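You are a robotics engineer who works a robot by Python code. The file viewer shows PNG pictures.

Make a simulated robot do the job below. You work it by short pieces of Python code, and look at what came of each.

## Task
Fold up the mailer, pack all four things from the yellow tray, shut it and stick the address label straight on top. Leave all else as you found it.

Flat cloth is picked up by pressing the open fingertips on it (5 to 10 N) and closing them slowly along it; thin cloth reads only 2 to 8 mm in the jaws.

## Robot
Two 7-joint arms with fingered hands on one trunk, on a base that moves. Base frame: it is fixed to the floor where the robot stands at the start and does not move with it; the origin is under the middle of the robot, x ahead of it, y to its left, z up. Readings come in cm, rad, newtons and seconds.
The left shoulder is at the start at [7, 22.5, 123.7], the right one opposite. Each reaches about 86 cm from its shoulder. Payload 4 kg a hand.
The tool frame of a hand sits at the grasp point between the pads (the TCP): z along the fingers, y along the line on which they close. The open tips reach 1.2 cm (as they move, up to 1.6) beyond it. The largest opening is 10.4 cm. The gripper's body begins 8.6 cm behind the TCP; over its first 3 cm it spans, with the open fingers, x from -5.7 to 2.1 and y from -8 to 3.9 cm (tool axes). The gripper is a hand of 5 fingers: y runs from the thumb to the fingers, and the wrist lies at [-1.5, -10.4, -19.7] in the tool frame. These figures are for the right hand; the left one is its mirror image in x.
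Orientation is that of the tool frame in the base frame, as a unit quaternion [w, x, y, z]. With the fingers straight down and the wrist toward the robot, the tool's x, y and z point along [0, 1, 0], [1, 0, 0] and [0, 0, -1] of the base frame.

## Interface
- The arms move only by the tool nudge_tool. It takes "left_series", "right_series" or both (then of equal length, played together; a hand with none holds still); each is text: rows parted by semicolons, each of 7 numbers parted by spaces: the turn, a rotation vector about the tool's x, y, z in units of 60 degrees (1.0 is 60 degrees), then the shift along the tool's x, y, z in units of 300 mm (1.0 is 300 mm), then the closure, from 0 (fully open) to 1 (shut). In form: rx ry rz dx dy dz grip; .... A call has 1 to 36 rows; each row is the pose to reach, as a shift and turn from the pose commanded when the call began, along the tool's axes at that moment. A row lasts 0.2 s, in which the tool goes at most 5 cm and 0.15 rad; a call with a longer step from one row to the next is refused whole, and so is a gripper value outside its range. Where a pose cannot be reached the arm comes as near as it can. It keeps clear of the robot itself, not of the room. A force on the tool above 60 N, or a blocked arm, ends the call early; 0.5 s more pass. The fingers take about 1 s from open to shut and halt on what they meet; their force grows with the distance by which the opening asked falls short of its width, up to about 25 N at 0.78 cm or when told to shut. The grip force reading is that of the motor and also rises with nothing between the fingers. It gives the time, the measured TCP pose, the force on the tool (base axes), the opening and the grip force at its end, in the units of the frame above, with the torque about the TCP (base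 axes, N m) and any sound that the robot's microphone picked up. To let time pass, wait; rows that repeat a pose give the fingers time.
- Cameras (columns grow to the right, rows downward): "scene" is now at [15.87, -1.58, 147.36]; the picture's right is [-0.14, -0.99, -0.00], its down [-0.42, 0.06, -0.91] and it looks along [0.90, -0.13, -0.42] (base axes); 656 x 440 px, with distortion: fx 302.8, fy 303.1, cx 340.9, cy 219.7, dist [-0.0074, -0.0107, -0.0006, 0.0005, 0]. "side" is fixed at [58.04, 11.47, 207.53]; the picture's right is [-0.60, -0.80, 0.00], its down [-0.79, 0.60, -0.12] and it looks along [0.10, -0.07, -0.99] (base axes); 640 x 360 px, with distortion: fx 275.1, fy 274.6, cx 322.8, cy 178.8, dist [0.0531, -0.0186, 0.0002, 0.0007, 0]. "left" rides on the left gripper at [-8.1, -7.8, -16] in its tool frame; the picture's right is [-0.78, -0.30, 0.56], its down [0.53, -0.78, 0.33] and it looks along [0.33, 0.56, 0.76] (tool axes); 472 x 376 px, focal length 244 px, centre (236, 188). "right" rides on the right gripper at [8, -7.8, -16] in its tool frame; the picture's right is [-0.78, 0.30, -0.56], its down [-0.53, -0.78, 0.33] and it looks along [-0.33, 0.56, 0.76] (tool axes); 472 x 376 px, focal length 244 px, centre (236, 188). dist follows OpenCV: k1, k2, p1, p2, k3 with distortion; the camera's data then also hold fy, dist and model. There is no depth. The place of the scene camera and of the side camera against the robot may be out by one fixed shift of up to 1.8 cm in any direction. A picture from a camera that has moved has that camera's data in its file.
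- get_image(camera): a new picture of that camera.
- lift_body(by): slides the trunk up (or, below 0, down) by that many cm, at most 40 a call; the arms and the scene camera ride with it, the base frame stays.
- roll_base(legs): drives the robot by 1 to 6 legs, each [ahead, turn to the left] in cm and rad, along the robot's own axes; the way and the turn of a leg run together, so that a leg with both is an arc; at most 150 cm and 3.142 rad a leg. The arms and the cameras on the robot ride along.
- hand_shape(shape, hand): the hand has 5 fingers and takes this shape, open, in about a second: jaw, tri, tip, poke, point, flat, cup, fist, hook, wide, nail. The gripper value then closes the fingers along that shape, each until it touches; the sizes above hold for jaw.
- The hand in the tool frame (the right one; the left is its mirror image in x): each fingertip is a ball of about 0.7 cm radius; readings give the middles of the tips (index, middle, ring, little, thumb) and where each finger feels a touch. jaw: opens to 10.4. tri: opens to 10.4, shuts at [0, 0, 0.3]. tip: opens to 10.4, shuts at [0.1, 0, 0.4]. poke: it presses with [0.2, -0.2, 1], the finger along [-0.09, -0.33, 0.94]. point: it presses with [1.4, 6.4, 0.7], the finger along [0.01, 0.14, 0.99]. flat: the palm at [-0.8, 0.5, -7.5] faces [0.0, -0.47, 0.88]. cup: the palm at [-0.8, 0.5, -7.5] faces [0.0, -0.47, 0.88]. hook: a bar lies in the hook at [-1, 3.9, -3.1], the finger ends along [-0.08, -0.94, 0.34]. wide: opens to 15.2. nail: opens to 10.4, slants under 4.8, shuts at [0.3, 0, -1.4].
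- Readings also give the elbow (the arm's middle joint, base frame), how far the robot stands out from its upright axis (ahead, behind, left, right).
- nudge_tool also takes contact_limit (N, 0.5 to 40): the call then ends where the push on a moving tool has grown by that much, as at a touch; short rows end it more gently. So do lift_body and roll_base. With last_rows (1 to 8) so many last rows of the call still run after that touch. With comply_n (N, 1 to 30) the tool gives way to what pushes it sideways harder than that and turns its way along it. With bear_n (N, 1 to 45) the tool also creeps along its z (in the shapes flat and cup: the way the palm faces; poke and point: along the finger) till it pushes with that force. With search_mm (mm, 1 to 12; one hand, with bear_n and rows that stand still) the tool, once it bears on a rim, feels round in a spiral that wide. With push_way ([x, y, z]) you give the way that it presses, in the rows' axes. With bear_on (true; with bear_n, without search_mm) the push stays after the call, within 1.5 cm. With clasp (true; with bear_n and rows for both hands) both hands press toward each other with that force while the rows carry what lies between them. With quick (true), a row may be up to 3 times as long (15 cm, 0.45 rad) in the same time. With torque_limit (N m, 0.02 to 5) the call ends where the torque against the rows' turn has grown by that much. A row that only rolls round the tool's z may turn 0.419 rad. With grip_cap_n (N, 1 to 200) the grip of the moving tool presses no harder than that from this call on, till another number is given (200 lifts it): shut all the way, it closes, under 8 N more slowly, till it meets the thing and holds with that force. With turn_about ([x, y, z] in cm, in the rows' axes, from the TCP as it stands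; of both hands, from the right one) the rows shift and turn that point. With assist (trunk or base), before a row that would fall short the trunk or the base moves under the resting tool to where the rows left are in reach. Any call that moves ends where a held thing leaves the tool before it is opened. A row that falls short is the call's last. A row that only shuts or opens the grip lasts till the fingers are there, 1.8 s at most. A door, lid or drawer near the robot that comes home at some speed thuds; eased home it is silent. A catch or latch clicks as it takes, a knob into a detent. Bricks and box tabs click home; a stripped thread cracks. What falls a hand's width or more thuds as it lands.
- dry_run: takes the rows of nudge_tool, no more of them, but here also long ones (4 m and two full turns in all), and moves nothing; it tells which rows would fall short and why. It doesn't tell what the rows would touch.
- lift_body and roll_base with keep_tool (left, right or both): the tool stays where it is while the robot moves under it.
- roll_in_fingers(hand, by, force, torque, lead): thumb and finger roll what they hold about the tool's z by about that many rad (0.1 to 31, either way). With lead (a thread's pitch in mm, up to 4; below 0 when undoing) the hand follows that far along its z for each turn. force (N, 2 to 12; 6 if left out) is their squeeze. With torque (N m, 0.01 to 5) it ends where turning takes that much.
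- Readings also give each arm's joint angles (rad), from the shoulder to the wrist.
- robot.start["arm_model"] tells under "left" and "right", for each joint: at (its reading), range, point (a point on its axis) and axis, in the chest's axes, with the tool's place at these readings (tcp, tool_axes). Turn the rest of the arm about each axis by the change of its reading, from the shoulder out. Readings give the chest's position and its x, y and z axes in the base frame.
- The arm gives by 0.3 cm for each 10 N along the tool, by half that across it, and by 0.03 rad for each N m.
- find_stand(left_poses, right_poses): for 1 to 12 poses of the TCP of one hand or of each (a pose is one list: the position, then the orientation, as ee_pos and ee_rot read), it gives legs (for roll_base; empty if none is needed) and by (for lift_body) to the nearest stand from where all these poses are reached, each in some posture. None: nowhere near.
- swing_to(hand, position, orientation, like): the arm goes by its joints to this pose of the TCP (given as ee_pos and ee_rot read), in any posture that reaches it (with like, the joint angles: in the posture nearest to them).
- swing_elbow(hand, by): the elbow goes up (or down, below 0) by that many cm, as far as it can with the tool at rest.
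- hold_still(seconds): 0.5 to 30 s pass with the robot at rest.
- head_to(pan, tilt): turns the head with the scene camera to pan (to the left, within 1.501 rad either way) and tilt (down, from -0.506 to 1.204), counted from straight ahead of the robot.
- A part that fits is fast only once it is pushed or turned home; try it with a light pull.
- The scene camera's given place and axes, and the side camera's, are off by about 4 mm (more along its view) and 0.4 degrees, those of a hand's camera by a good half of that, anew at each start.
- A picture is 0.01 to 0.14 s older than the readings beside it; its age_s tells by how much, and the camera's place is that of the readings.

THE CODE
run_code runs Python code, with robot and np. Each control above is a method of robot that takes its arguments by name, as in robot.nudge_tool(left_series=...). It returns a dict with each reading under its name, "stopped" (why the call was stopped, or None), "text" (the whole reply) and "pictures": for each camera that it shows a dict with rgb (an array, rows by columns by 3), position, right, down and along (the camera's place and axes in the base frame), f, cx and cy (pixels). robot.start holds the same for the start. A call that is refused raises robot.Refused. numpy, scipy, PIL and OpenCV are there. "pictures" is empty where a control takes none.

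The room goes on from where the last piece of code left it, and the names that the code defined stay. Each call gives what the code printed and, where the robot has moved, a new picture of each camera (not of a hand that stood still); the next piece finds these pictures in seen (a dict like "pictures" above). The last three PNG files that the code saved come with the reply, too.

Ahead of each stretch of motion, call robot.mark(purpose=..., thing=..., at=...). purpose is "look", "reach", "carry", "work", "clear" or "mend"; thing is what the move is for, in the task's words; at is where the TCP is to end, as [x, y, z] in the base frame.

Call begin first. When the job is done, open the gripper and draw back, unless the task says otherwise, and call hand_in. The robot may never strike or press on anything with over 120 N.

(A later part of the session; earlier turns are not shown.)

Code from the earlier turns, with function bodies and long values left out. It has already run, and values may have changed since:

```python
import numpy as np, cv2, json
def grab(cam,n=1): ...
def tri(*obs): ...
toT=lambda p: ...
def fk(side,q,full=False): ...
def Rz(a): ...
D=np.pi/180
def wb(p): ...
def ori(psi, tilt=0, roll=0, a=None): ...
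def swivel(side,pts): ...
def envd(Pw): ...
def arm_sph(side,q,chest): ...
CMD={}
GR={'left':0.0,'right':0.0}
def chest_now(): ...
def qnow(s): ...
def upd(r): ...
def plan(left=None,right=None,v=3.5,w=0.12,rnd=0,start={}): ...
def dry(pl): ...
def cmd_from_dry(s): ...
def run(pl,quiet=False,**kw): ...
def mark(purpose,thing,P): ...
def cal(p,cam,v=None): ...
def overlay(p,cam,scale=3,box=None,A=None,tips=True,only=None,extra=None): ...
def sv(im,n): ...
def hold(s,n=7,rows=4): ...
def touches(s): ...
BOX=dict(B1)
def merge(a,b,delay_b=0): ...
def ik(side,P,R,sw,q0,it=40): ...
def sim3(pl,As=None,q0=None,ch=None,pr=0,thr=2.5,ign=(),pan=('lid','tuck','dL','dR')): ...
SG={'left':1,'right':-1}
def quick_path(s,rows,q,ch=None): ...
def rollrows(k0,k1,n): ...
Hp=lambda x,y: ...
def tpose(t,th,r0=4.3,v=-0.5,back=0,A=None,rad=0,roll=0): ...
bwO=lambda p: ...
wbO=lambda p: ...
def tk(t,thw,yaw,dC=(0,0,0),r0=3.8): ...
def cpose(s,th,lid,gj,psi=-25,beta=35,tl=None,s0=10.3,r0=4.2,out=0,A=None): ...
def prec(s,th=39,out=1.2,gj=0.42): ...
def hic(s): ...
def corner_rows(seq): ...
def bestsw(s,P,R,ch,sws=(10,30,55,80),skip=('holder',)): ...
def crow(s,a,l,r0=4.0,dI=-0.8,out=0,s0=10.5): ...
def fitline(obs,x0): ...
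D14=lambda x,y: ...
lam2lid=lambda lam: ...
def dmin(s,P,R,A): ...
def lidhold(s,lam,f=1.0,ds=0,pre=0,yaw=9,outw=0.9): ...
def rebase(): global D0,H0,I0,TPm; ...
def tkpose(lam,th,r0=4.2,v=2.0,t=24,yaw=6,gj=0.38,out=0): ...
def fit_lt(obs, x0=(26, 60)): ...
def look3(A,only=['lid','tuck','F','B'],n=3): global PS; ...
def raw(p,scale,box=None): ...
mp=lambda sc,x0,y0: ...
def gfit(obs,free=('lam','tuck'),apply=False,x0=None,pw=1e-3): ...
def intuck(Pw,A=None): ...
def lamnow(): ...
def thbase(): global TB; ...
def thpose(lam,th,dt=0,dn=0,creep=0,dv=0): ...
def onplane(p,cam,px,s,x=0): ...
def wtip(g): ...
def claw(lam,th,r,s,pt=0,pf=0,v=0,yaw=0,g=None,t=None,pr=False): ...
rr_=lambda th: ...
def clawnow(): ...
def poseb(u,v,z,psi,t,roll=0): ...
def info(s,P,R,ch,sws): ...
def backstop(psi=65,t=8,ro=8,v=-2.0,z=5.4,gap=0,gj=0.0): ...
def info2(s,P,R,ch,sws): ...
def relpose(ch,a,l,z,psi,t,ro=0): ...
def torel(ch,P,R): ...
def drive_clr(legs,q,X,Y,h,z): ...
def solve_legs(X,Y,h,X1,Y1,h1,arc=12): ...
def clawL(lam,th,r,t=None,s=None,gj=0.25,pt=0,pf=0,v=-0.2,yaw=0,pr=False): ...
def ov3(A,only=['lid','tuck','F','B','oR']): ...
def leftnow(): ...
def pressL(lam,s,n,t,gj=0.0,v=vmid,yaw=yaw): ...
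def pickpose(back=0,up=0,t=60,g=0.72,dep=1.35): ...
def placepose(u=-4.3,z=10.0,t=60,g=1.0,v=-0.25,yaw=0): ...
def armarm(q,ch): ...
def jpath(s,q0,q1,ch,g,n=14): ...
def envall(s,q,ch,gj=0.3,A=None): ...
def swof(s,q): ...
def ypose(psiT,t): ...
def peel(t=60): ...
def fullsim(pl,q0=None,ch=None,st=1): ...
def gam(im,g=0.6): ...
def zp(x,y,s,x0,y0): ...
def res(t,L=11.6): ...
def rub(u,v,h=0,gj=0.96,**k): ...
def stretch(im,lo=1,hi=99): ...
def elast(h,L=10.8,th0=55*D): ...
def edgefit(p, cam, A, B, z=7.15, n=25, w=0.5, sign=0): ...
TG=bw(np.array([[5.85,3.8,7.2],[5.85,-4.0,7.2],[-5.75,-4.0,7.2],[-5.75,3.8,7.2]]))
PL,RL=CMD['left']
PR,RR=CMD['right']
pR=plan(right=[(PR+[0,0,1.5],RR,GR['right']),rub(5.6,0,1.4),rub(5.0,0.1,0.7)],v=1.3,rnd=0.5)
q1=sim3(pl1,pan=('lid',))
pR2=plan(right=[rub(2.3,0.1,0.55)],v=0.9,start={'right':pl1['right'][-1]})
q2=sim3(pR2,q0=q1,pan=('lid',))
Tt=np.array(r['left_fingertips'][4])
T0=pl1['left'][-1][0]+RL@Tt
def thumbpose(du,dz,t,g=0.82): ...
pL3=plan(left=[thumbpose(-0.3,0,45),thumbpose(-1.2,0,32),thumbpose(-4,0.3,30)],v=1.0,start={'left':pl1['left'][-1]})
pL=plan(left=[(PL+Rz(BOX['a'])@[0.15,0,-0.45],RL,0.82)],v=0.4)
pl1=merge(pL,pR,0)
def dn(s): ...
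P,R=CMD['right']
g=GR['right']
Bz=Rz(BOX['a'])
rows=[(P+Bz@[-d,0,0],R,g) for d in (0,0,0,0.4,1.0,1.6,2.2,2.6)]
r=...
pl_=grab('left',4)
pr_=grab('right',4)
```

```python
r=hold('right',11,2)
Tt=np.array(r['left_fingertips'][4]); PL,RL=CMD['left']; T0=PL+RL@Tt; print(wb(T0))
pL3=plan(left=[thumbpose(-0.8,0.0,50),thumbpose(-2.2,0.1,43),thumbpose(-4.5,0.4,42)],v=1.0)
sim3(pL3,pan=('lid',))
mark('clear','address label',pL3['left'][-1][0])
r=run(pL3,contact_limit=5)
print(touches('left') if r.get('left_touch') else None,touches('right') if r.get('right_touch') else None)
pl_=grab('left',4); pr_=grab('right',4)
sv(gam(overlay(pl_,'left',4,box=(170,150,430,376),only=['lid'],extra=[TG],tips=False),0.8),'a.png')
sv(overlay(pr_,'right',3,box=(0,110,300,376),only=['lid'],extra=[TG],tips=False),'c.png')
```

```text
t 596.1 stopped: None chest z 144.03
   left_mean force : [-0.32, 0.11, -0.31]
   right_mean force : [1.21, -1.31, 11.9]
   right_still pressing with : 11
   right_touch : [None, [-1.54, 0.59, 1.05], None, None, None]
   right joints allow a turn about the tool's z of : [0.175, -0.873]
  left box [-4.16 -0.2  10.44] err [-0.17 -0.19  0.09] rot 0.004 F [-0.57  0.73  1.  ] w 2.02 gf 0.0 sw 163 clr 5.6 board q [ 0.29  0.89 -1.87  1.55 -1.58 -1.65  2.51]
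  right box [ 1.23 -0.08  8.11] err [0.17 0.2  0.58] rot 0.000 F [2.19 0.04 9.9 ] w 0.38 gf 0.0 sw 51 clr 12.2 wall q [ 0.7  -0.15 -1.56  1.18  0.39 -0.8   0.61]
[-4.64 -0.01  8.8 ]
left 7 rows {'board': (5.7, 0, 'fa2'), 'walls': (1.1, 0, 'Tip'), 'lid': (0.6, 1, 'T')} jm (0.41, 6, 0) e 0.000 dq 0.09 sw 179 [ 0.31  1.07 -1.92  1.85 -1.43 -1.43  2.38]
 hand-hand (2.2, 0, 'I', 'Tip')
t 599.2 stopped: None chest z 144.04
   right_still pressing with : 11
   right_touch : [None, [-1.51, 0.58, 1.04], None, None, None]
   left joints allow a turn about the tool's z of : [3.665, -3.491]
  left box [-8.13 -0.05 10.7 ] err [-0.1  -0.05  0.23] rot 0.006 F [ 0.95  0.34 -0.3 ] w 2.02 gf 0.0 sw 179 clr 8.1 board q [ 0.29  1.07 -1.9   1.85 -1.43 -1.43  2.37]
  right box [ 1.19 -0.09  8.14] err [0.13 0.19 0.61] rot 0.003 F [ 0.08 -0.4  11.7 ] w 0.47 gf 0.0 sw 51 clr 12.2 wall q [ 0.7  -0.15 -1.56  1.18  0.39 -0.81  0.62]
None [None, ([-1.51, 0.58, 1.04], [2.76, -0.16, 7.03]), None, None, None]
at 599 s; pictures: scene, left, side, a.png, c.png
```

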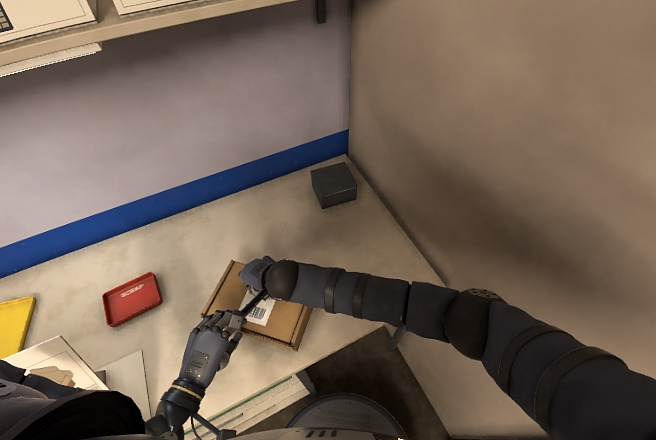

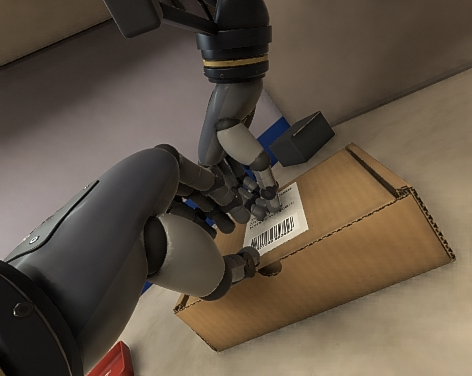

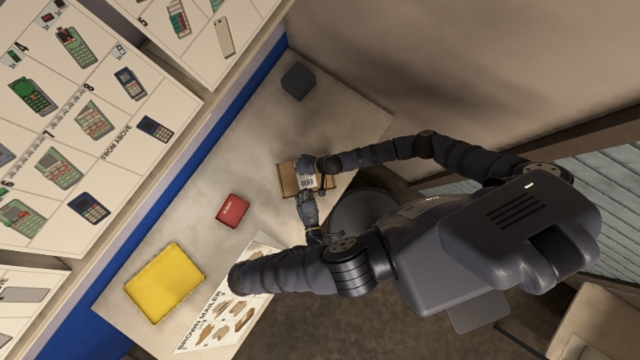

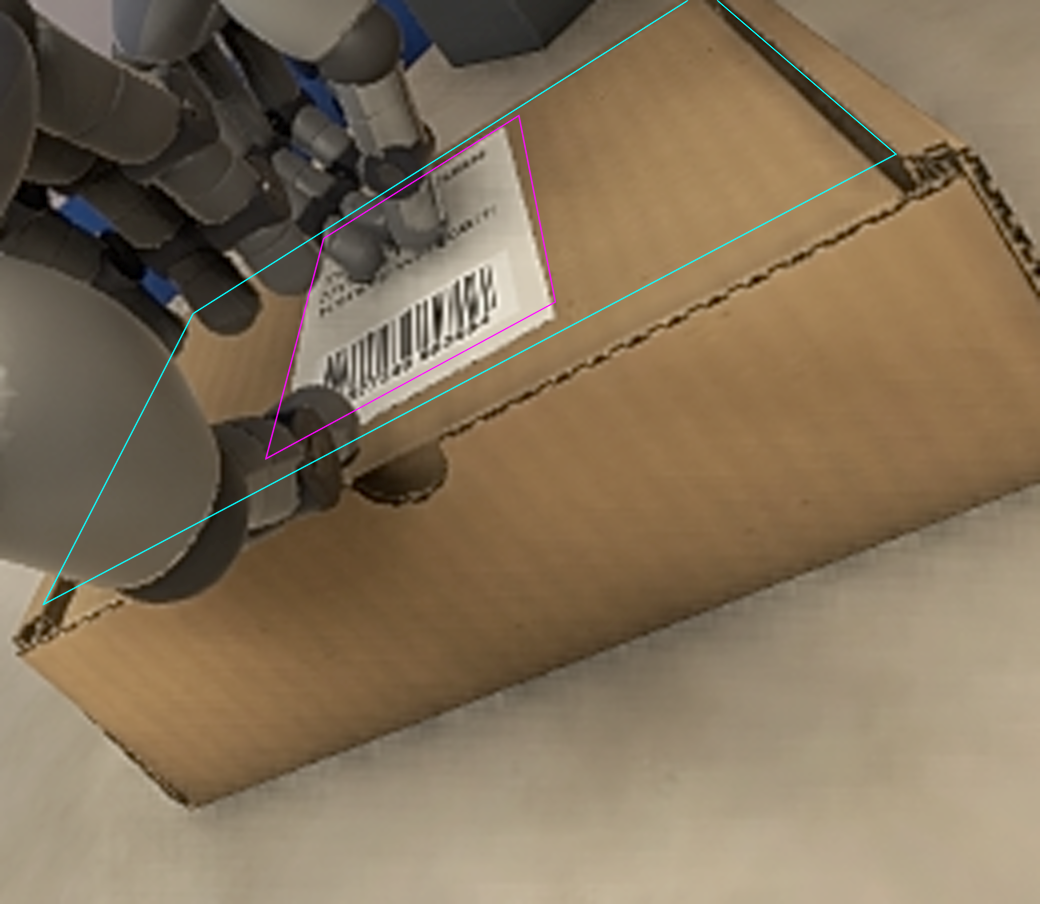

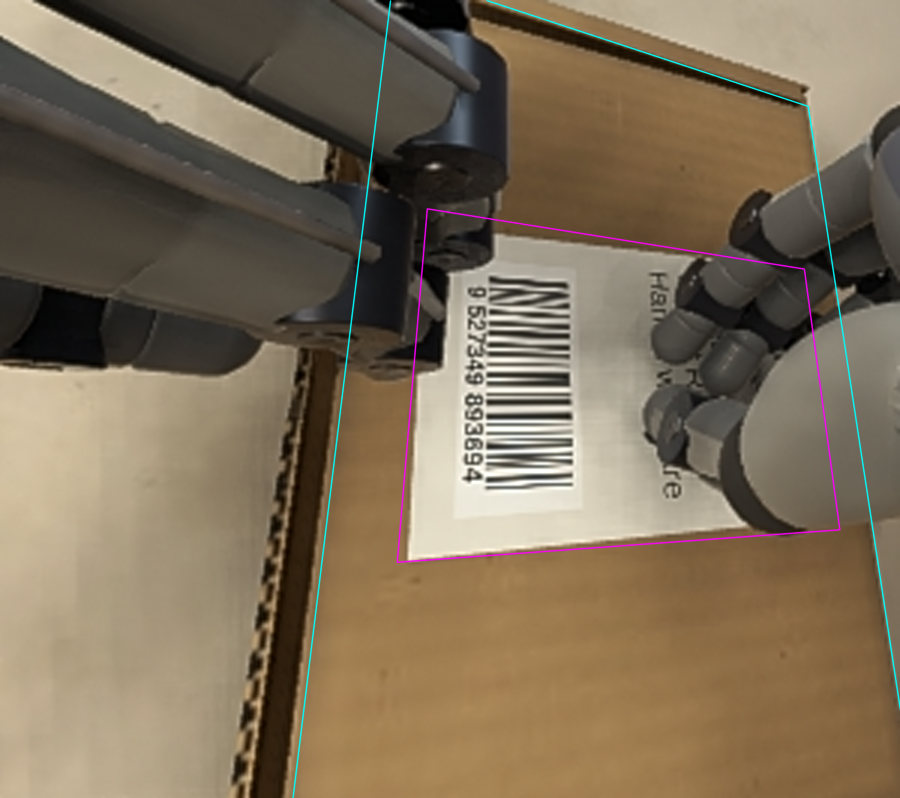

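```python
for end in [(-9,12,24,35,15),(-8,15,24,30,25),(-10,10,26,35,10),(-6,17,24,25,35),(-11,13,22,40,20)]:
    pL=plan(left=[placepose(-10.5,14.5,42,0.7,3,4),placepose(end[0],end[2],end[3],0.1,end[1],end[4])],v=3.2,rnd=2)
    print(end); q=sim3(pL,pan=('lid',)); fullsim(pL)
    o=[]
    for vv in(2.5,-2.5):
        qr,_=quick_path('right',plan(right=[rub(-3.7,vv,0.3)])['right'],qnow('right')); o.append(armarm({'left':q['left'],'right':qr},chest_now()))
    print('   vs right',o,'TCP T',toT(pL['left'][-1][0]).round(1),'elbow T',toT(arm_sph('left',q['left'],chest_now())[0][5]).round(1))
```

```text
(-9, 12, 24, 35, 15)
left 8 rows {'walls': (2.7, 0, 'T'), 'lid': (2.9, 0, 'T')} jm (0.2, 4, 7) e 0.000 dq 0.09 sw 165 [ 0.4   1.65 -1.83  2.31 -1.22 -1.26  2.42]
 hand-hand (3.6, 1, 'Ik', 'cam')
 arm-arm (np.float64(3.2), 'Ik', 'cam', 1)
   vs right [(np.float64(5.4), 'cam', 'cam'), (np.float64(7.4), 'cam', 'cam')] TCP T [ 75.6  -1.  109. ] elbow T [ 65.5  26.8 144.5]
(-8, 15, 24, 30, 25)
left 8 rows {'walls': (2.9, 0, 'T'), 'lid': (3.0, 0, 'T')} jm (0.16, 4, 7) e 0.001 dq 0.12 sw 153 [ 0.46  1.67 -1.76  2.35 -0.94 -1.23  2.36]
 hand-hand (3.6, 1, 'Ik', 'cam')
 arm-arm (np.float64(3.3), 'Ik', 'cam', 0)
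   vs right [(np.float64(4.8), 'cam', 'cam'), (np.float64(7.4), 'cam', 'cam')] TCP T [ 78.5   0.4 109. ] elbow T [ 65.3  26.9 145.2]
(-10, 10, 26, 35, 10)
left 8 rows {'walls': (2.8, 0, 'T'), 'lid': (2.9, 0, 'T')} jm (0.14, 4, 7) e 0.001 dq 0.11 sw 168 [ 0.39  1.72 -1.85  2.38 -1.33 -1.21  2.43]
 hand-hand (3.6, 1, 'Ik', 'cam')
 arm-arm (np.float64(3.2), 'Ik', 'cam', 1)
   vs right [(np.float64(7.1), 'thenar', 'cam'), (np.float64(9.4), 'cam', 'cam')] TCP T [ 73.5  -1.7 111. ] elbow T [ 64.7  27.2 146.6]
(-6, 17, 24, 25, 35)
left 9 rows {'walls': (2.8, 0, 'T'), 'lid': (3.0, 0, 'T')} jm (0.14, 4, 8) e 0.001 dq 0.17 sw 136 [ 0.54  1.65 -1.66  2.37 -0.58 -1.23  2.24]
 hand-hand (3.6, 1, 'Ik', 'cam')
 arm-arm (np.float64(3.2), 'Ik', 'cam', 1)
   vs right [(np.float64(6.0), 'cam', 'cam'), (np.float64(8.8), 'cam', 'cam')] TCP T [ 81.3   0.5 109. ] elbow T [ 65.7  26.6 144.5]
(-11, 13, 22, 40, 20)
left 8 rows {'board': (5.9, 7, 'kL'), 'walls': (2.7, 0, 'T'), 'lid': (2.9, 0, 'T')} jm (0.3, 4, 7) e 0.001 dq 0.07 sw 177 [ 0.32  1.53 -1.87  2.21 -1.27 -1.49  2.47]
 hand-hand (3.6, 1, 'Ik', 'cam')
 arm-arm (np.float64(3.2), 'Ik', 'cam', 1)
   vs right [(np.float64(4.6), 'cam', 'cam'), (np.float64(6.6), 'cam', 'cam')] TCP T [ 74.9   1.1 107. ] elbow T [ 66.4  26.  140.8]
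at 599 s; pictures: none, as the robot has not moved
```

```python
res_=[]
ch=chest_now(); qrs=[quick_path('right',plan(right=[rub(-3.7,vv,0.3)])['right'],qnow('right'))[0] for vv in(2.5,-2.5)]
import itertools
for u,v,z,t,yw in itertools.product((-8,-4,0),(18,22),(17,21),(25,40),(0,15,30)):
    pL=plan(left=[placepose(-10,14,42,0.7,4,3),placepose(u,z,t,0.1,v,yw)],v=3.5,rnd=2)
    q,inf=quick_path('left',pL['left'],qnow('left'))
    aa=min(armarm({'left':q,'right':x},ch)[0] for x in qrs)
    res_.append((u,v,z,t,yw,float(inf[0]),float(inf[2]),inf[5],float(aa),round(float(arm_sph('left',q,ch)[0][5][2]),0),len(pL['left'])))
res_=[x for x in res_ if x[5]>4.5 and x[8]>6]
for x in sorted(res_,key=lambda x:x[9])[:12]: print(x)
```

```text
(0, 18, 21, 25, 15, 5.0, 0.4, 132, 6.5, 143.0, 9)
(0, 22, 21, 25, 30, 5.5, 0.39, 129, 8.9, 143.0, 10)
at 599 s; pictures: none, as the robot has not moved
```

```python
pL=plan(left=[placepose(-10,14,42,0.7,4,3),placepose(-1,21,25,0.05,20,24)],v=3.5,rnd=2)
q=sim3(pL,pan=('lid',)); fullsim(pL); t_=dry(pL); 
print([armarm({'left':q['left'],'right':x},ch) for x in qrs])
if t_.startswith('every'):
    mark('clear','address label',pL['left'][-1][0])
    r=run(pL)
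    print({s:envall(s,qnow(s),chest_now(),0.5) for s in SG})
```

```text
left 9 rows {'board': (5.4, 6, 'wrist'), 'walls': (2.7, 0, 'T'), 'lid': (2.9, 0, 'T')} jm (0.38, 4, 6) e 0.001 dq 0.15 sw 133 [ 0.63  1.61 -1.66  2.13 -0.68 -0.89  2.28]
 hand-hand (4.1, 0, 'Ik', 'cam')
 arm-arm (np.float64(3.6), 'Ik', 'cam', 0)
 dry: every row is in reach
[(np.float64(7.1), 'cam', 'cam'), (np.float64(11.1), 'cam', 'cam')]
t 601.5 stopped: None chest z 144.04
   right_still pressing with : 11
   right_touch : [None, [-1.5, 0.58, 1.12], None, None, None]
   left joints allow a turn about the tool's z of : [0.873, -1.571]
  left box [-1.12 19.99 21.16] err [-0.12 -0.01  0.16] rot 0.007 F [-0.67  0.24  0.9 ] w 9.51 gf 0.0 sw 133 clr 5.8 board q [ 0.57  1.61 -1.6   2.13 -0.69 -0.9   2.29]
  right box [ 1.04 -0.11  8.16] err [-0.02  0.17  0.63] rot 0.003 F [ 1.14 -1.01 12.9 ] w 0.48 gf 0.1 sw 51 clr 12.3 wall q [ 0.7  -0.15 -1.56  1.18  0.39 -0.81  0.62]
{'left': {'board': (5.8, 'fa6')}, 'right': {'box': (-0.3, 'M'), 'table': (7.0, 'M')}}
at 602 s; pictures: scene, left, side
```

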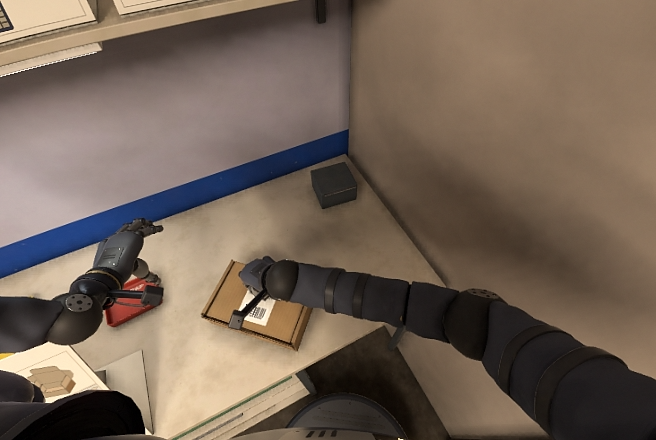

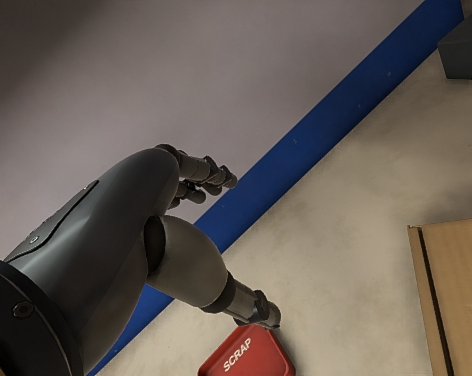

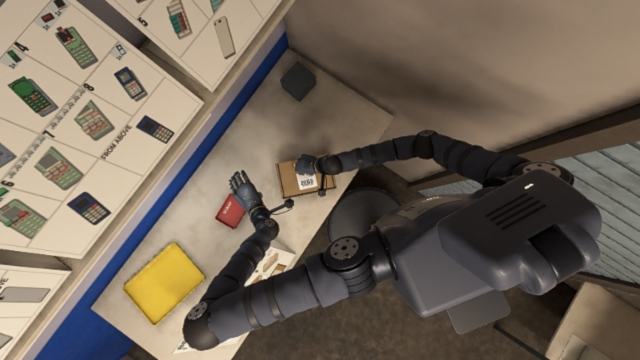

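```python
CMD['right']=cmd_from_dry('right'); P0,R0=CMD['right']; z0=wb(P0)[2]; print(wb(P0))
sag=lambda u:-0.45*((7.35-(u-0.8))/11.5)**2
def rp(u,v,roll=-1.0,t=1.0):
    P,R,g=rub(u,v,0,roll=roll,t=t); P=P.copy(); P[2]=85+z0+0.3+sag(u)-sag(2.5); return P,R,GR['right']
way=[rp(2.2,0.1,2,0),rp(-0.5,0.1,0),rp(-3.5,0.1),rp(-3.5,2.1),rp(0.5,2.1),rp(4.9,2.1,0),rp(4.9,-2.3,0),rp(0.5,-2.3),rp(-3.5,-2.3)]
pR=plan(right=way,v=0.95,rnd=0.5); print(len(pR['right']))
q=sim3(pR,pan=('lid',)); fullsim(pR); t_=dry(pR)
if t_.startswith('every') and len(pR['right'])<=36:
    mark('work','address label',way[-1][0])
    r=run(pR,bear_n=6,push_way=dn('right'))
    print(touches('right') if r.get('right_touch') else None); print(r['text'][:300])
    pr_=grab('right',4)
    sv(overlay(pr_,'right',2,only=['lid'],extra=[TG],tips=False),'c.png')
```

```text
[ 1.06 -0.29  7.49]
32
right 32 rows {'walls': (0.6, 21, 'R'), 'lid': (-0.8, 28, 'M')} jm (0.16, 2, 10) e 0.001 dq 0.05 sw 45 [ 0.58 -0.1  -1.61  1.37  0.14 -0.95  0.76]
 hand-hand (7.5, 14, 'cam', 'cam')
 arm-arm (np.float64(7.5), 'cam', 'cam', 13)
 dry: right hand would fall short: row 8, 9, 10, 11, 12, 13 (row 8: the arm would meet the robot's body; short by 0.9 cm and 0.0 rad; another posture of the arm reaches the last pose; with assist the robot looks for a place from which the rows are in reach)
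at 602 s; pictures: scene, side
```

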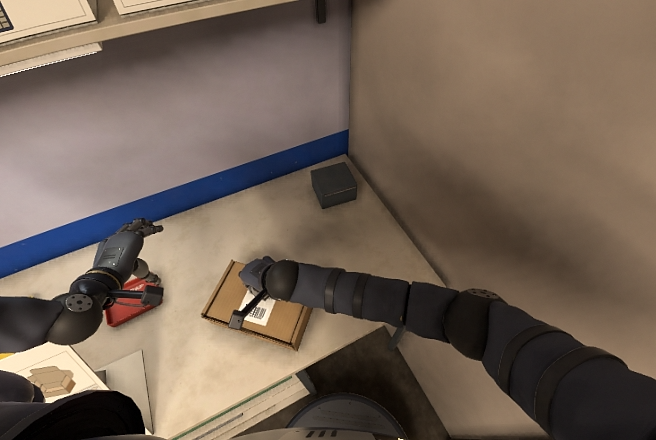

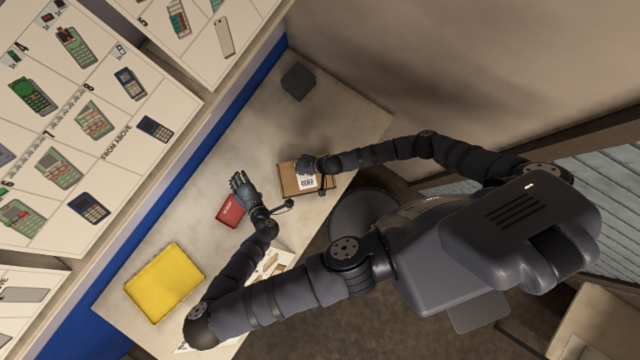

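```python
def rp(u,v,roll=-1.0,t=1.0,psi=65):
    P,R,g=rub(u,v,0,roll=roll,t=t,psi=psi); P=P.copy(); P[2]=85+z0+0.3+sag(u)-sag(2.5); return P,R,GR['right']
def mk(psi,t,roll):
    k=dict(psi=psi,t=t,roll=roll)
    return plan(right=[rp(2.2,0.1,2.5,t/4,65+(psi-65)/6),rp(-0.5,0.1,(roll+3)/2,t*0.7,(psi+65)/2),rp(-3.5,0.1,**k),rp(-3.5,2.1,**k),rp(0.5,2.1,**k),rp(4.9,2.1,**k),rp(4.9,-2.3,**k),rp(0.5,-2.3,**k),rp(-3.5,-2.3,**k)],v=0.95,rnd=0.5)
for a in [(65,1,3),(75,1,0),(85,1,0),(75,3,2),(85,3,2),(65,6,3),(75,6,3)]:
    p=mk(*a); print(a,len(p['right']),end=''); dry(p)
```

```text
(65, 1, 3) 32 dry: every row is in reach
(75, 1, 0) 32 dry: every row is in reach
(85, 1, 0) 32 dry: every row is in reach
(75, 3, 2) 32 dry: every row is in reach
(85, 3, 2) 32 dry: every row is in reach
(65, 6, 3) 32 dry: every row is in reach
(75, 6, 3) 32 dry: every row is in reach
at 602 s; pictures: scene, side
```

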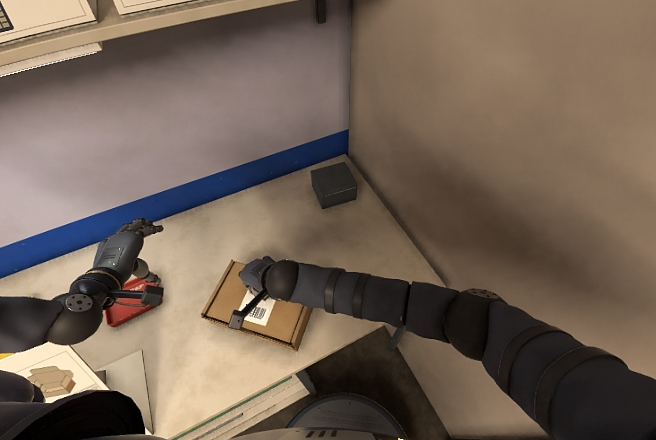

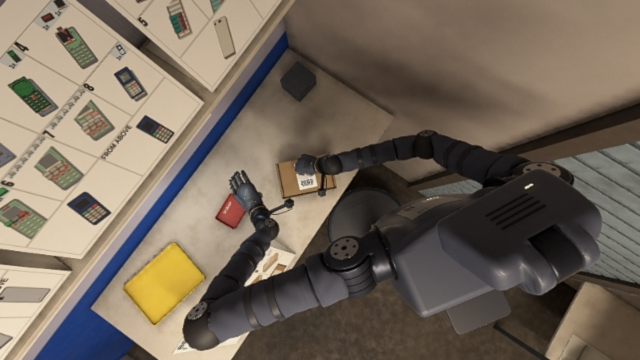

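```python
k=dict(psi=80,t=2,roll=0)
way=[rp(2.2,0.1,2.5,0.5,67),rp(-0.5,0.3,1,1.5,74),rp(-3.5,0.4,**k),rp(-3.5,2.5,**k),rp(0.5,2.5,**k),rp(4.9,2.5,**k),rp(4.9,-2.0,**k),rp(0.5,-2.0,**k),rp(-3.5,-2.0,**k)]
pR=plan(right=way,v=0.95,rnd=0.5); print(len(pR['right']))
q=sim3(pR,pan=('lid',)); fullsim(pR); t_=dry(pR)
if t_.startswith('every') and len(pR['right'])<=36:
    mark('work','address label',way[-1][0])
    r=run(pR,bear_n=6,push_way=dn('right'))
    print(touches('right') if r.get('right_touch') else None); print(r['text'][:300])
    pr_=grab('right',4)
    sv(overlay(pr_,'right',2,only=['lid'],extra=[TG],tips=False),'c.png')
```

```text
32
right 32 rows {'walls': (0.5, 17, 'R'), 'lid': (-0.8, 28, 'I')} jm (0.18, 2, 16) e 0.001 dq 0.05 sw 54 [ 0.68 -0.07 -1.66  1.36  0.4  -0.77  0.48]
 hand-hand (9.3, 0, 'cam', 'cam')
 arm-arm (np.float64(9.3), 'cam', 'cam', 0)
 dry: every row is in reach
t 608.4 stopped: None chest z 144.0
   right_touch : [None, [-1.51, 0.6, 1.14], None, None, [0.42, -1.46, 1.18]]
   right joints allow a turn about the tool's z of : [0.349, -1.047]
  left box [-1.13 20.03 21.13] err [-0.13  0.03  0.13] rot 0.005 F [ 0.35 -0.28 -0.9 ] w 9.48 gf 0.2 sw 133 clr 5.9 board q [ 0.57  1.61 -1.6   2.13 -0.68 -0.89  2.28]
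  right box [-4.7  -2.72  7.92] err [-0.   -0.02  0.32] rot 0.000 F [ 1.8  -1.69  6.  ] w 0.58 gf 0.0 sw 50 clr 10.3 wall q [ 0.65 -0.06 -1.61  1.37  0.41 -0.8   0.41]
[None, ([-1.51, 0.6, 1.14], [-3.12, -2.36, 6.78]), None, None, ([0.42, -1.46, 1.18], [-5.38, -4.05, 6.7])]
clock: 608.4
left_ee_pos: [82.47, 27.37, 106.13]
left_ee_rot: [0.153, 0.699, 0.682, 0.15]
left_contact_force: [0.2, -0.4, -0.9]
left_wrist_torque: [-0.03, 0.0, -0.04]
left_grip_width: 9.48
left_gripper_force: 0.2
left_shape: jaw
left_fingertips: [[-0.53, 5.55, 0.36], [1.04, 5.65, 0.43], [2.77, 5.58,
at 608 s; pictures: scene, right, side, c.png
```

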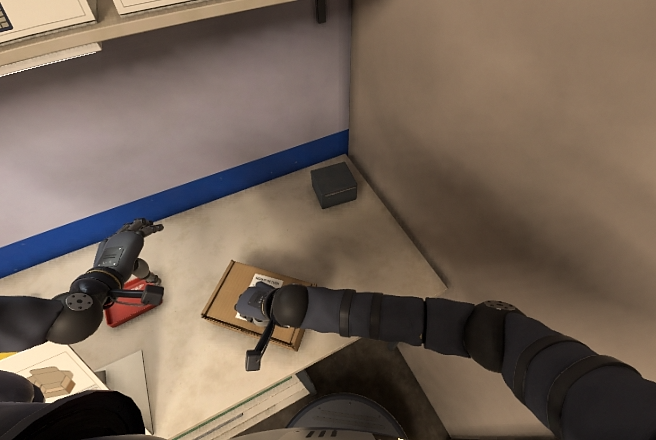

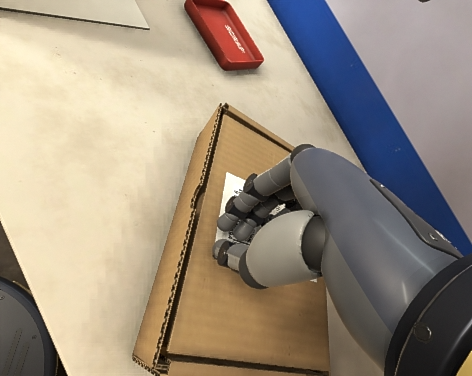

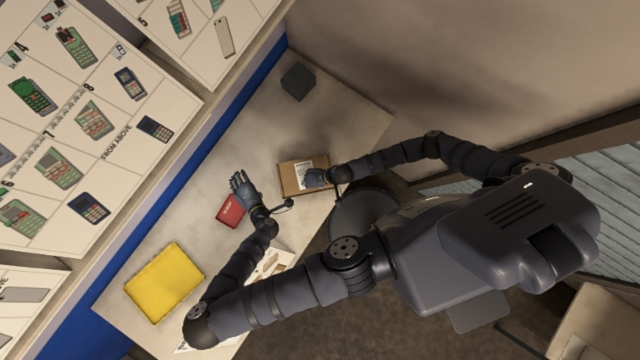

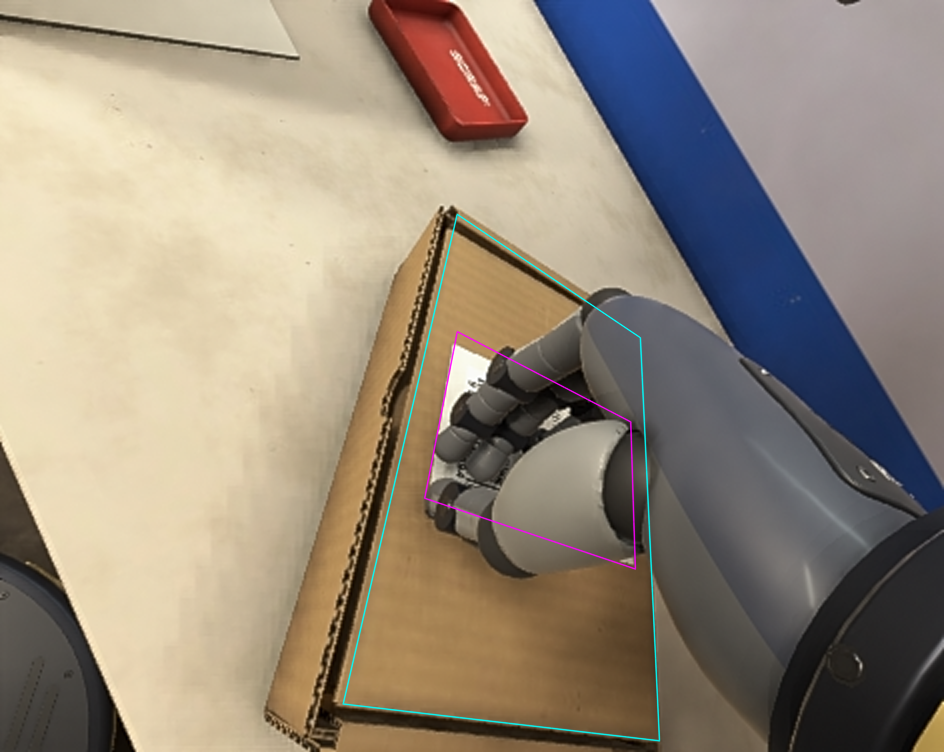

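```python
ch=chest_now()
for u,v,h,t,psi in [(11,-4,12,12,65),(12,-2,13,8,65),(10,0,14,8,65),(8,2,15,5,65),(14,-3,12,8,65),(12,-2,13,0,70)]:
    e=rub(u,v,h,gj=0.1,t=t,psi=psi,roll=3)
    p=plan(right=[rub(-3,-2,3.5,t=3,psi=78,roll=1),e],v=3.5,rnd=2)
    q=qnow('right'); wc=[]
    for P,R,g in p['right']:
        q,_=ik('right',ch[1].T@(P-ch[0]),ch[1].T@R,None,q); sw=swivel('right',fk('right',q,True)[2])
        o=[]
        for d_ in(0,12,30):
            q2,e2=ik('right',ch[1].T@(P-ch[0]),ch[1].T@R,sw+d_*D,q); C2,rr=arm_sph('right',q2,ch); o.append((envd(C2)['wall']-rr).min())
        wc.append(o)
    print((u,v,h,t,psi),len(wc),'wall',np.min(wc,0).round(1),'sw %.0f'%(sw/D),q.round(2),envall('right',q,ch,0.1),armarm({'left':qnow('left'),'right':q},ch))
```

```text
(11, -4, 12, 12, 65) 8 wall [ 0.4 -1.8 -3.3] sw 55 [ 0.77  0.23 -1.36  1.76  0.44 -0.9   0.56] {'wall': (0.4, 'ua5')} (np.float64(18.6), 'cam', 'cam')
(12, -2, 13, 8, 65) 8 wall [ 1.8 -0.2 -1.6] sw 55 [ 0.84  0.15 -1.35  1.66  0.54 -0.97  0.52] {'wall': (1.8, 'ua5')} (np.float64(16.6), 'cam', 'cam')
(10, 0, 14, 8, 65) 8 wall [3.7 1.6 0.1] sw 53 [ 0.83  0.08 -1.35  1.67  0.49 -1.03  0.56] {'wall': (3.7, 'ua5')} (np.float64(14.3), 'cam', 'cam')
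(8, 2, 15, 5, 65) 7 wall [6.1 4.  2.5] sw 51 [ 0.84 -0.01 -1.35  1.63  0.5  -1.12  0.57] {'wall': (6.1, 'ua5')} (np.float64(11.9), 'cam', 'cam')
(14, -3, 12, 8, 65) 8 wall [ 0.9 -1.1 -2.3] sw 57 [ 0.85  0.18 -1.35  1.62  0.58 -0.91  0.47] {'wall': (0.9, 'ua5')} (np.float64(18.1), 'cam', 'cam')
(12, -2, 13, 0, 70) 8 wall [ 2.1  0.4 -0.5] sw 59 [ 0.93  0.1  -1.37  1.55  0.75 -1.03  0.37] {'wall': (2.1, 'ua5')} (np.float64(16.7), 'cam', 'cam')
at 608 s; pictures: none, as the robot has not moved
```

```python
e=rub(11,4,13.5,gj=0.1,t=6,psi=68,roll=3)
pR=plan(right=[rub(-3,-1.8,3.5,t=3,psi=78,roll=1),e],v=3.5,rnd=2)
q=sim3(pR,pan=('lid',)); fullsim(pR); t_=dry(pR)
if t_.startswith('every'):
    mark('clear','address label',e[0])
    r=run(pR)
    print({s:envall(s,qnow(s),chest_now(),0.1) for s in SG})
    pr_=grab('right',6); ps_=grab('scene',6); pd_=grab('side',6)
    sv(overlay(pr_,'right',2,only=['lid'],extra=[TG],tips=False),'a.png')
    sv(raw(ps_,8,box=(195,240,325,360)),'b.png')
    sv(raw(pd_,12,box=(265,140,345,205)),'c.png')
```

```text
right 8 rows {'walls': (2.1, 0, 'I'), 'lid': (0.5, 0, 'I')} jm (0.35, 2, 0) e 0.001 dq 0.07 sw 54 [ 0.89 -0.04 -1.36  1.45  0.61 -0.97  0.45]
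 hand-hand (10.1, 4, 'cam', 'cam')
 arm-arm (np.float64(10.1), 'cam', 'cam', 4)
 dry: every row is in reach
t 610.5 stopped: None chest z 144.03
   right joints allow a turn about the tool's z of : [0.873, -1.396]
  left box [-1.14 20.07 21.11] err [-0.14  0.07  0.11] rot 0.005 F [0.55 0.48 0.6 ] w 9.48 gf 0.0 sw 133 clr 5.8 board q [ 0.57  1.61 -1.6   2.13 -0.68 -0.89  2.28]
  right box [ 7.99 -0.63 22.31] err [ 0.01 -0.03  0.08] rot 0.006 F [-0.08  0.63 -0.2 ] w 9.42 gf 0.1 sw 60 clr 5.4 wall q [ 0.96 -0.03 -1.44  1.45  0.65 -0.93  0.52]
{'left': {'board': (5.8, 'fa6')}, 'right': {'wall': (5.4, 'ua5')}}
at 610 s; pictures: scene, right, side, a.png, b.png, c.png
```

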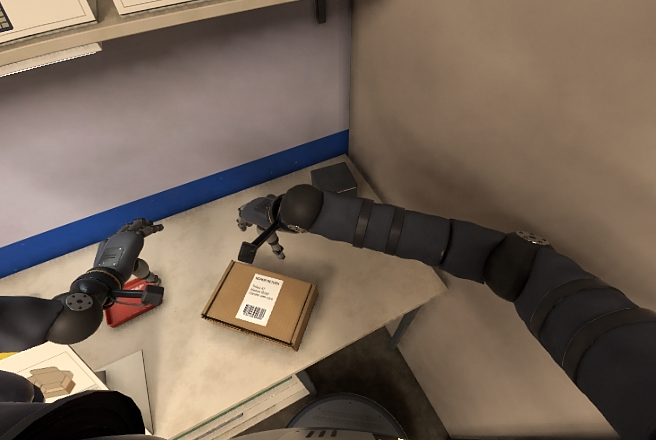

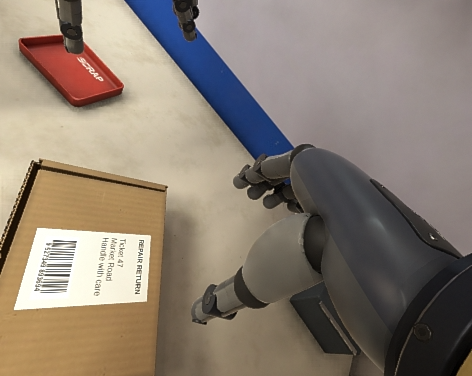

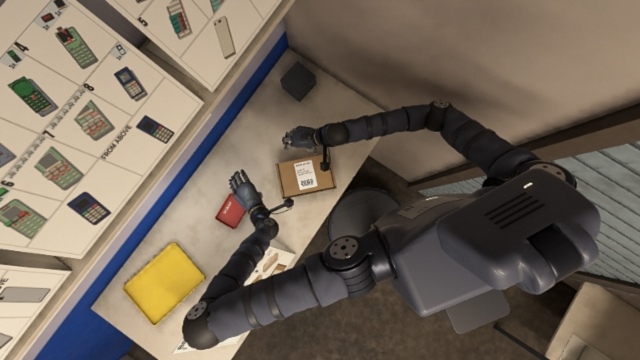

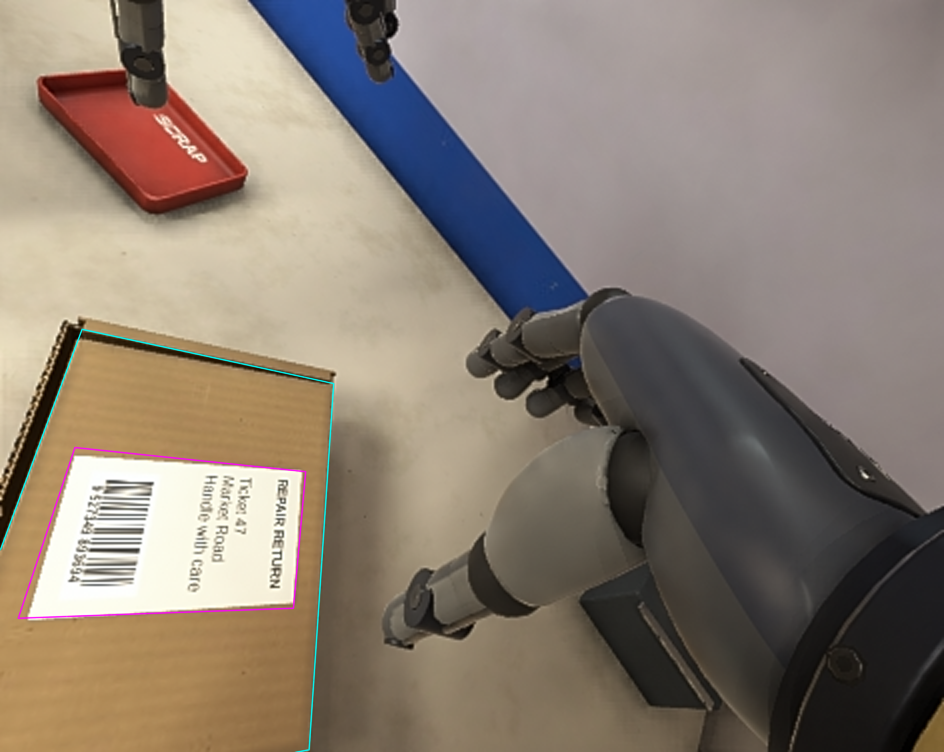

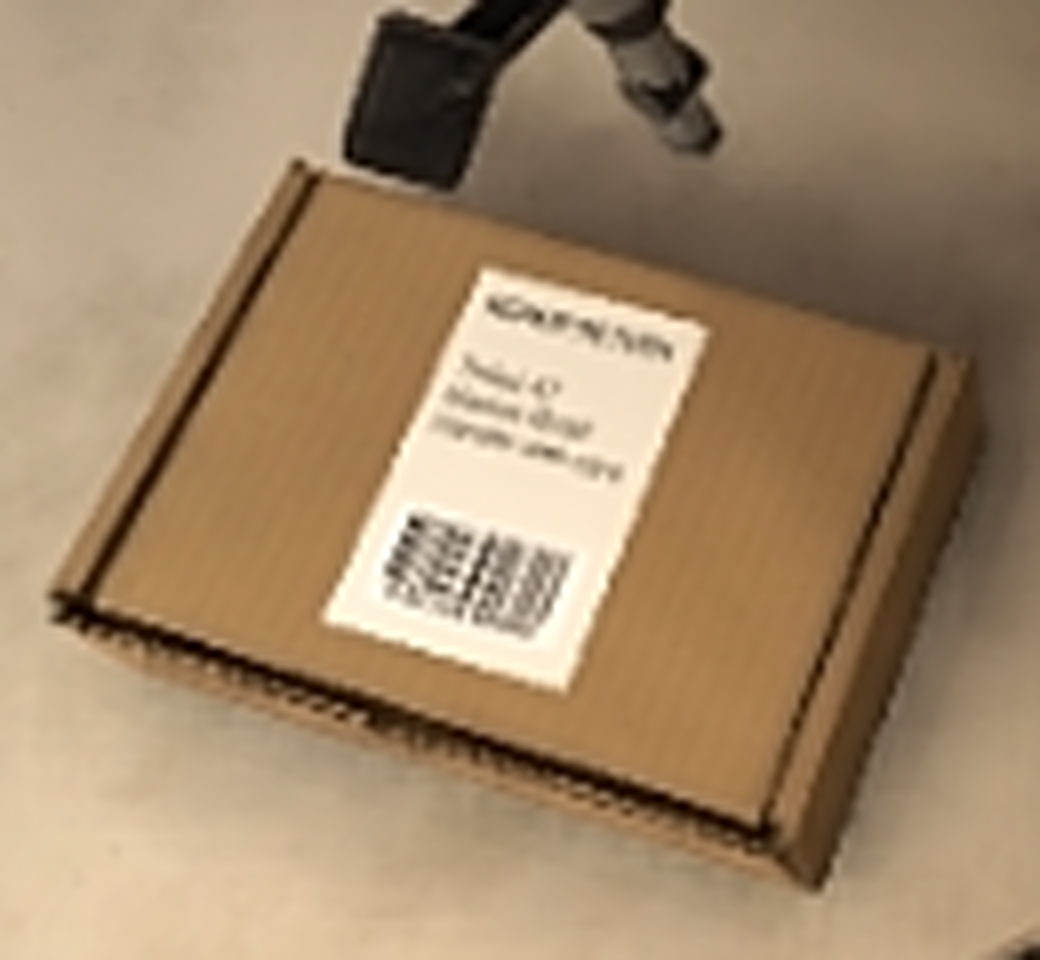

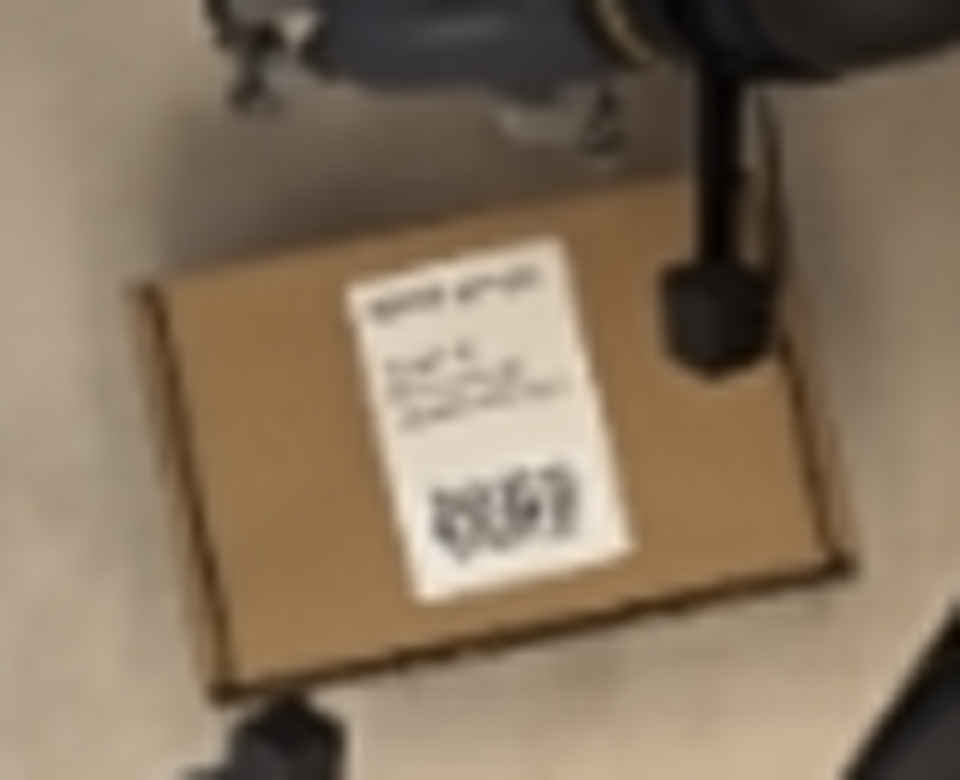

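```python
r=upd(robot.hold_still(seconds=4)); print(r.get('sound'), r['stopped'])
pr2=grab('right',6); ps2=grab('scene',6); pd2=grab('side',6)
print('change',np.abs(pr2['rgb'][160:376,0:170].astype(float)-pr_['rgb'][160:376,0:170]).mean())
PS={'right':pr2,'scene':ps2,'side':pd2}
obs=[('right','lid',[14.25,10.55],zp(332,384,2,0,0)),('right','lid',[[14.25,-10],[14.25,10]],zp(311,730,2,0,0)),('right','lid',[28.7,10.55],zp(81,339,2,0,0)),
     ('scene','lid',[14.25,10.55],zp(322,178,8,195,240)),('scene','lid',[14.25,-10.55],zp(930,352,8,195,240)),('scene','lid',[28.7,-10.55],zp(758,823,8,195,240)),('scene','lid',[28.7,10.55],zp(96,600,8,195,240))]
gfit(obs,free=('lam',))
cr,cs=cal(pr2,'right'),cal(ps2,'scene')
LC=[tri((cr,zp(*a,2,0,0)),(cs,zp(*b,8,195,240)))[0] for a,b in [((303,472),(483,267)),((293,603),(712,328)),((28,619),(568,694)),((76,456),(322,621))]]
LCb=np.array([wb(x) for x in LC]); print(LCb.round(2)); ax=(LCb[0]+LCb[1]-LCb[2]-LCb[3])/2
print('label centre',LCb.mean(0).round(2),'yaw',np.degrees(np.arctan2(ax[1],ax[0])).round(1))
p0=robot.start['pictures']['side']['rgb']
sv(np.vstack([cv2.resize(p0,None,fx=1.7,fy=1.7,interpolation=cv2.INTER_CUBIC),cv2.resize(pd2['rgb'],None,fx=1.7,fy=1.7,interpolation=cv2.INTER_CUBIC)]),'a.png')
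sv(raw(pr2,5,box=(0,145,185,376)),'b.png')
```

```text
None None
change 7.814805737109658
du dv yaw [-0.06  0.06 -0.07] {'lam': np.float64(-3.3)} res [ 0.2 -0.6  0.6 -0.  -0.4  0.1 -0.9  0.6 -0.4  0.2  0.1  0.   0.5]
[[ 5.38  3.52  8.22]
 [ 5.8  -3.74  7.37]
 [-5.48 -3.93  6.44]
 [-5.67  3.75  6.48]]
label centre [ 0.01 -0.1   7.12] yaw -0.1
at 614 s; pictures: scene, side, a.png, b.png
```

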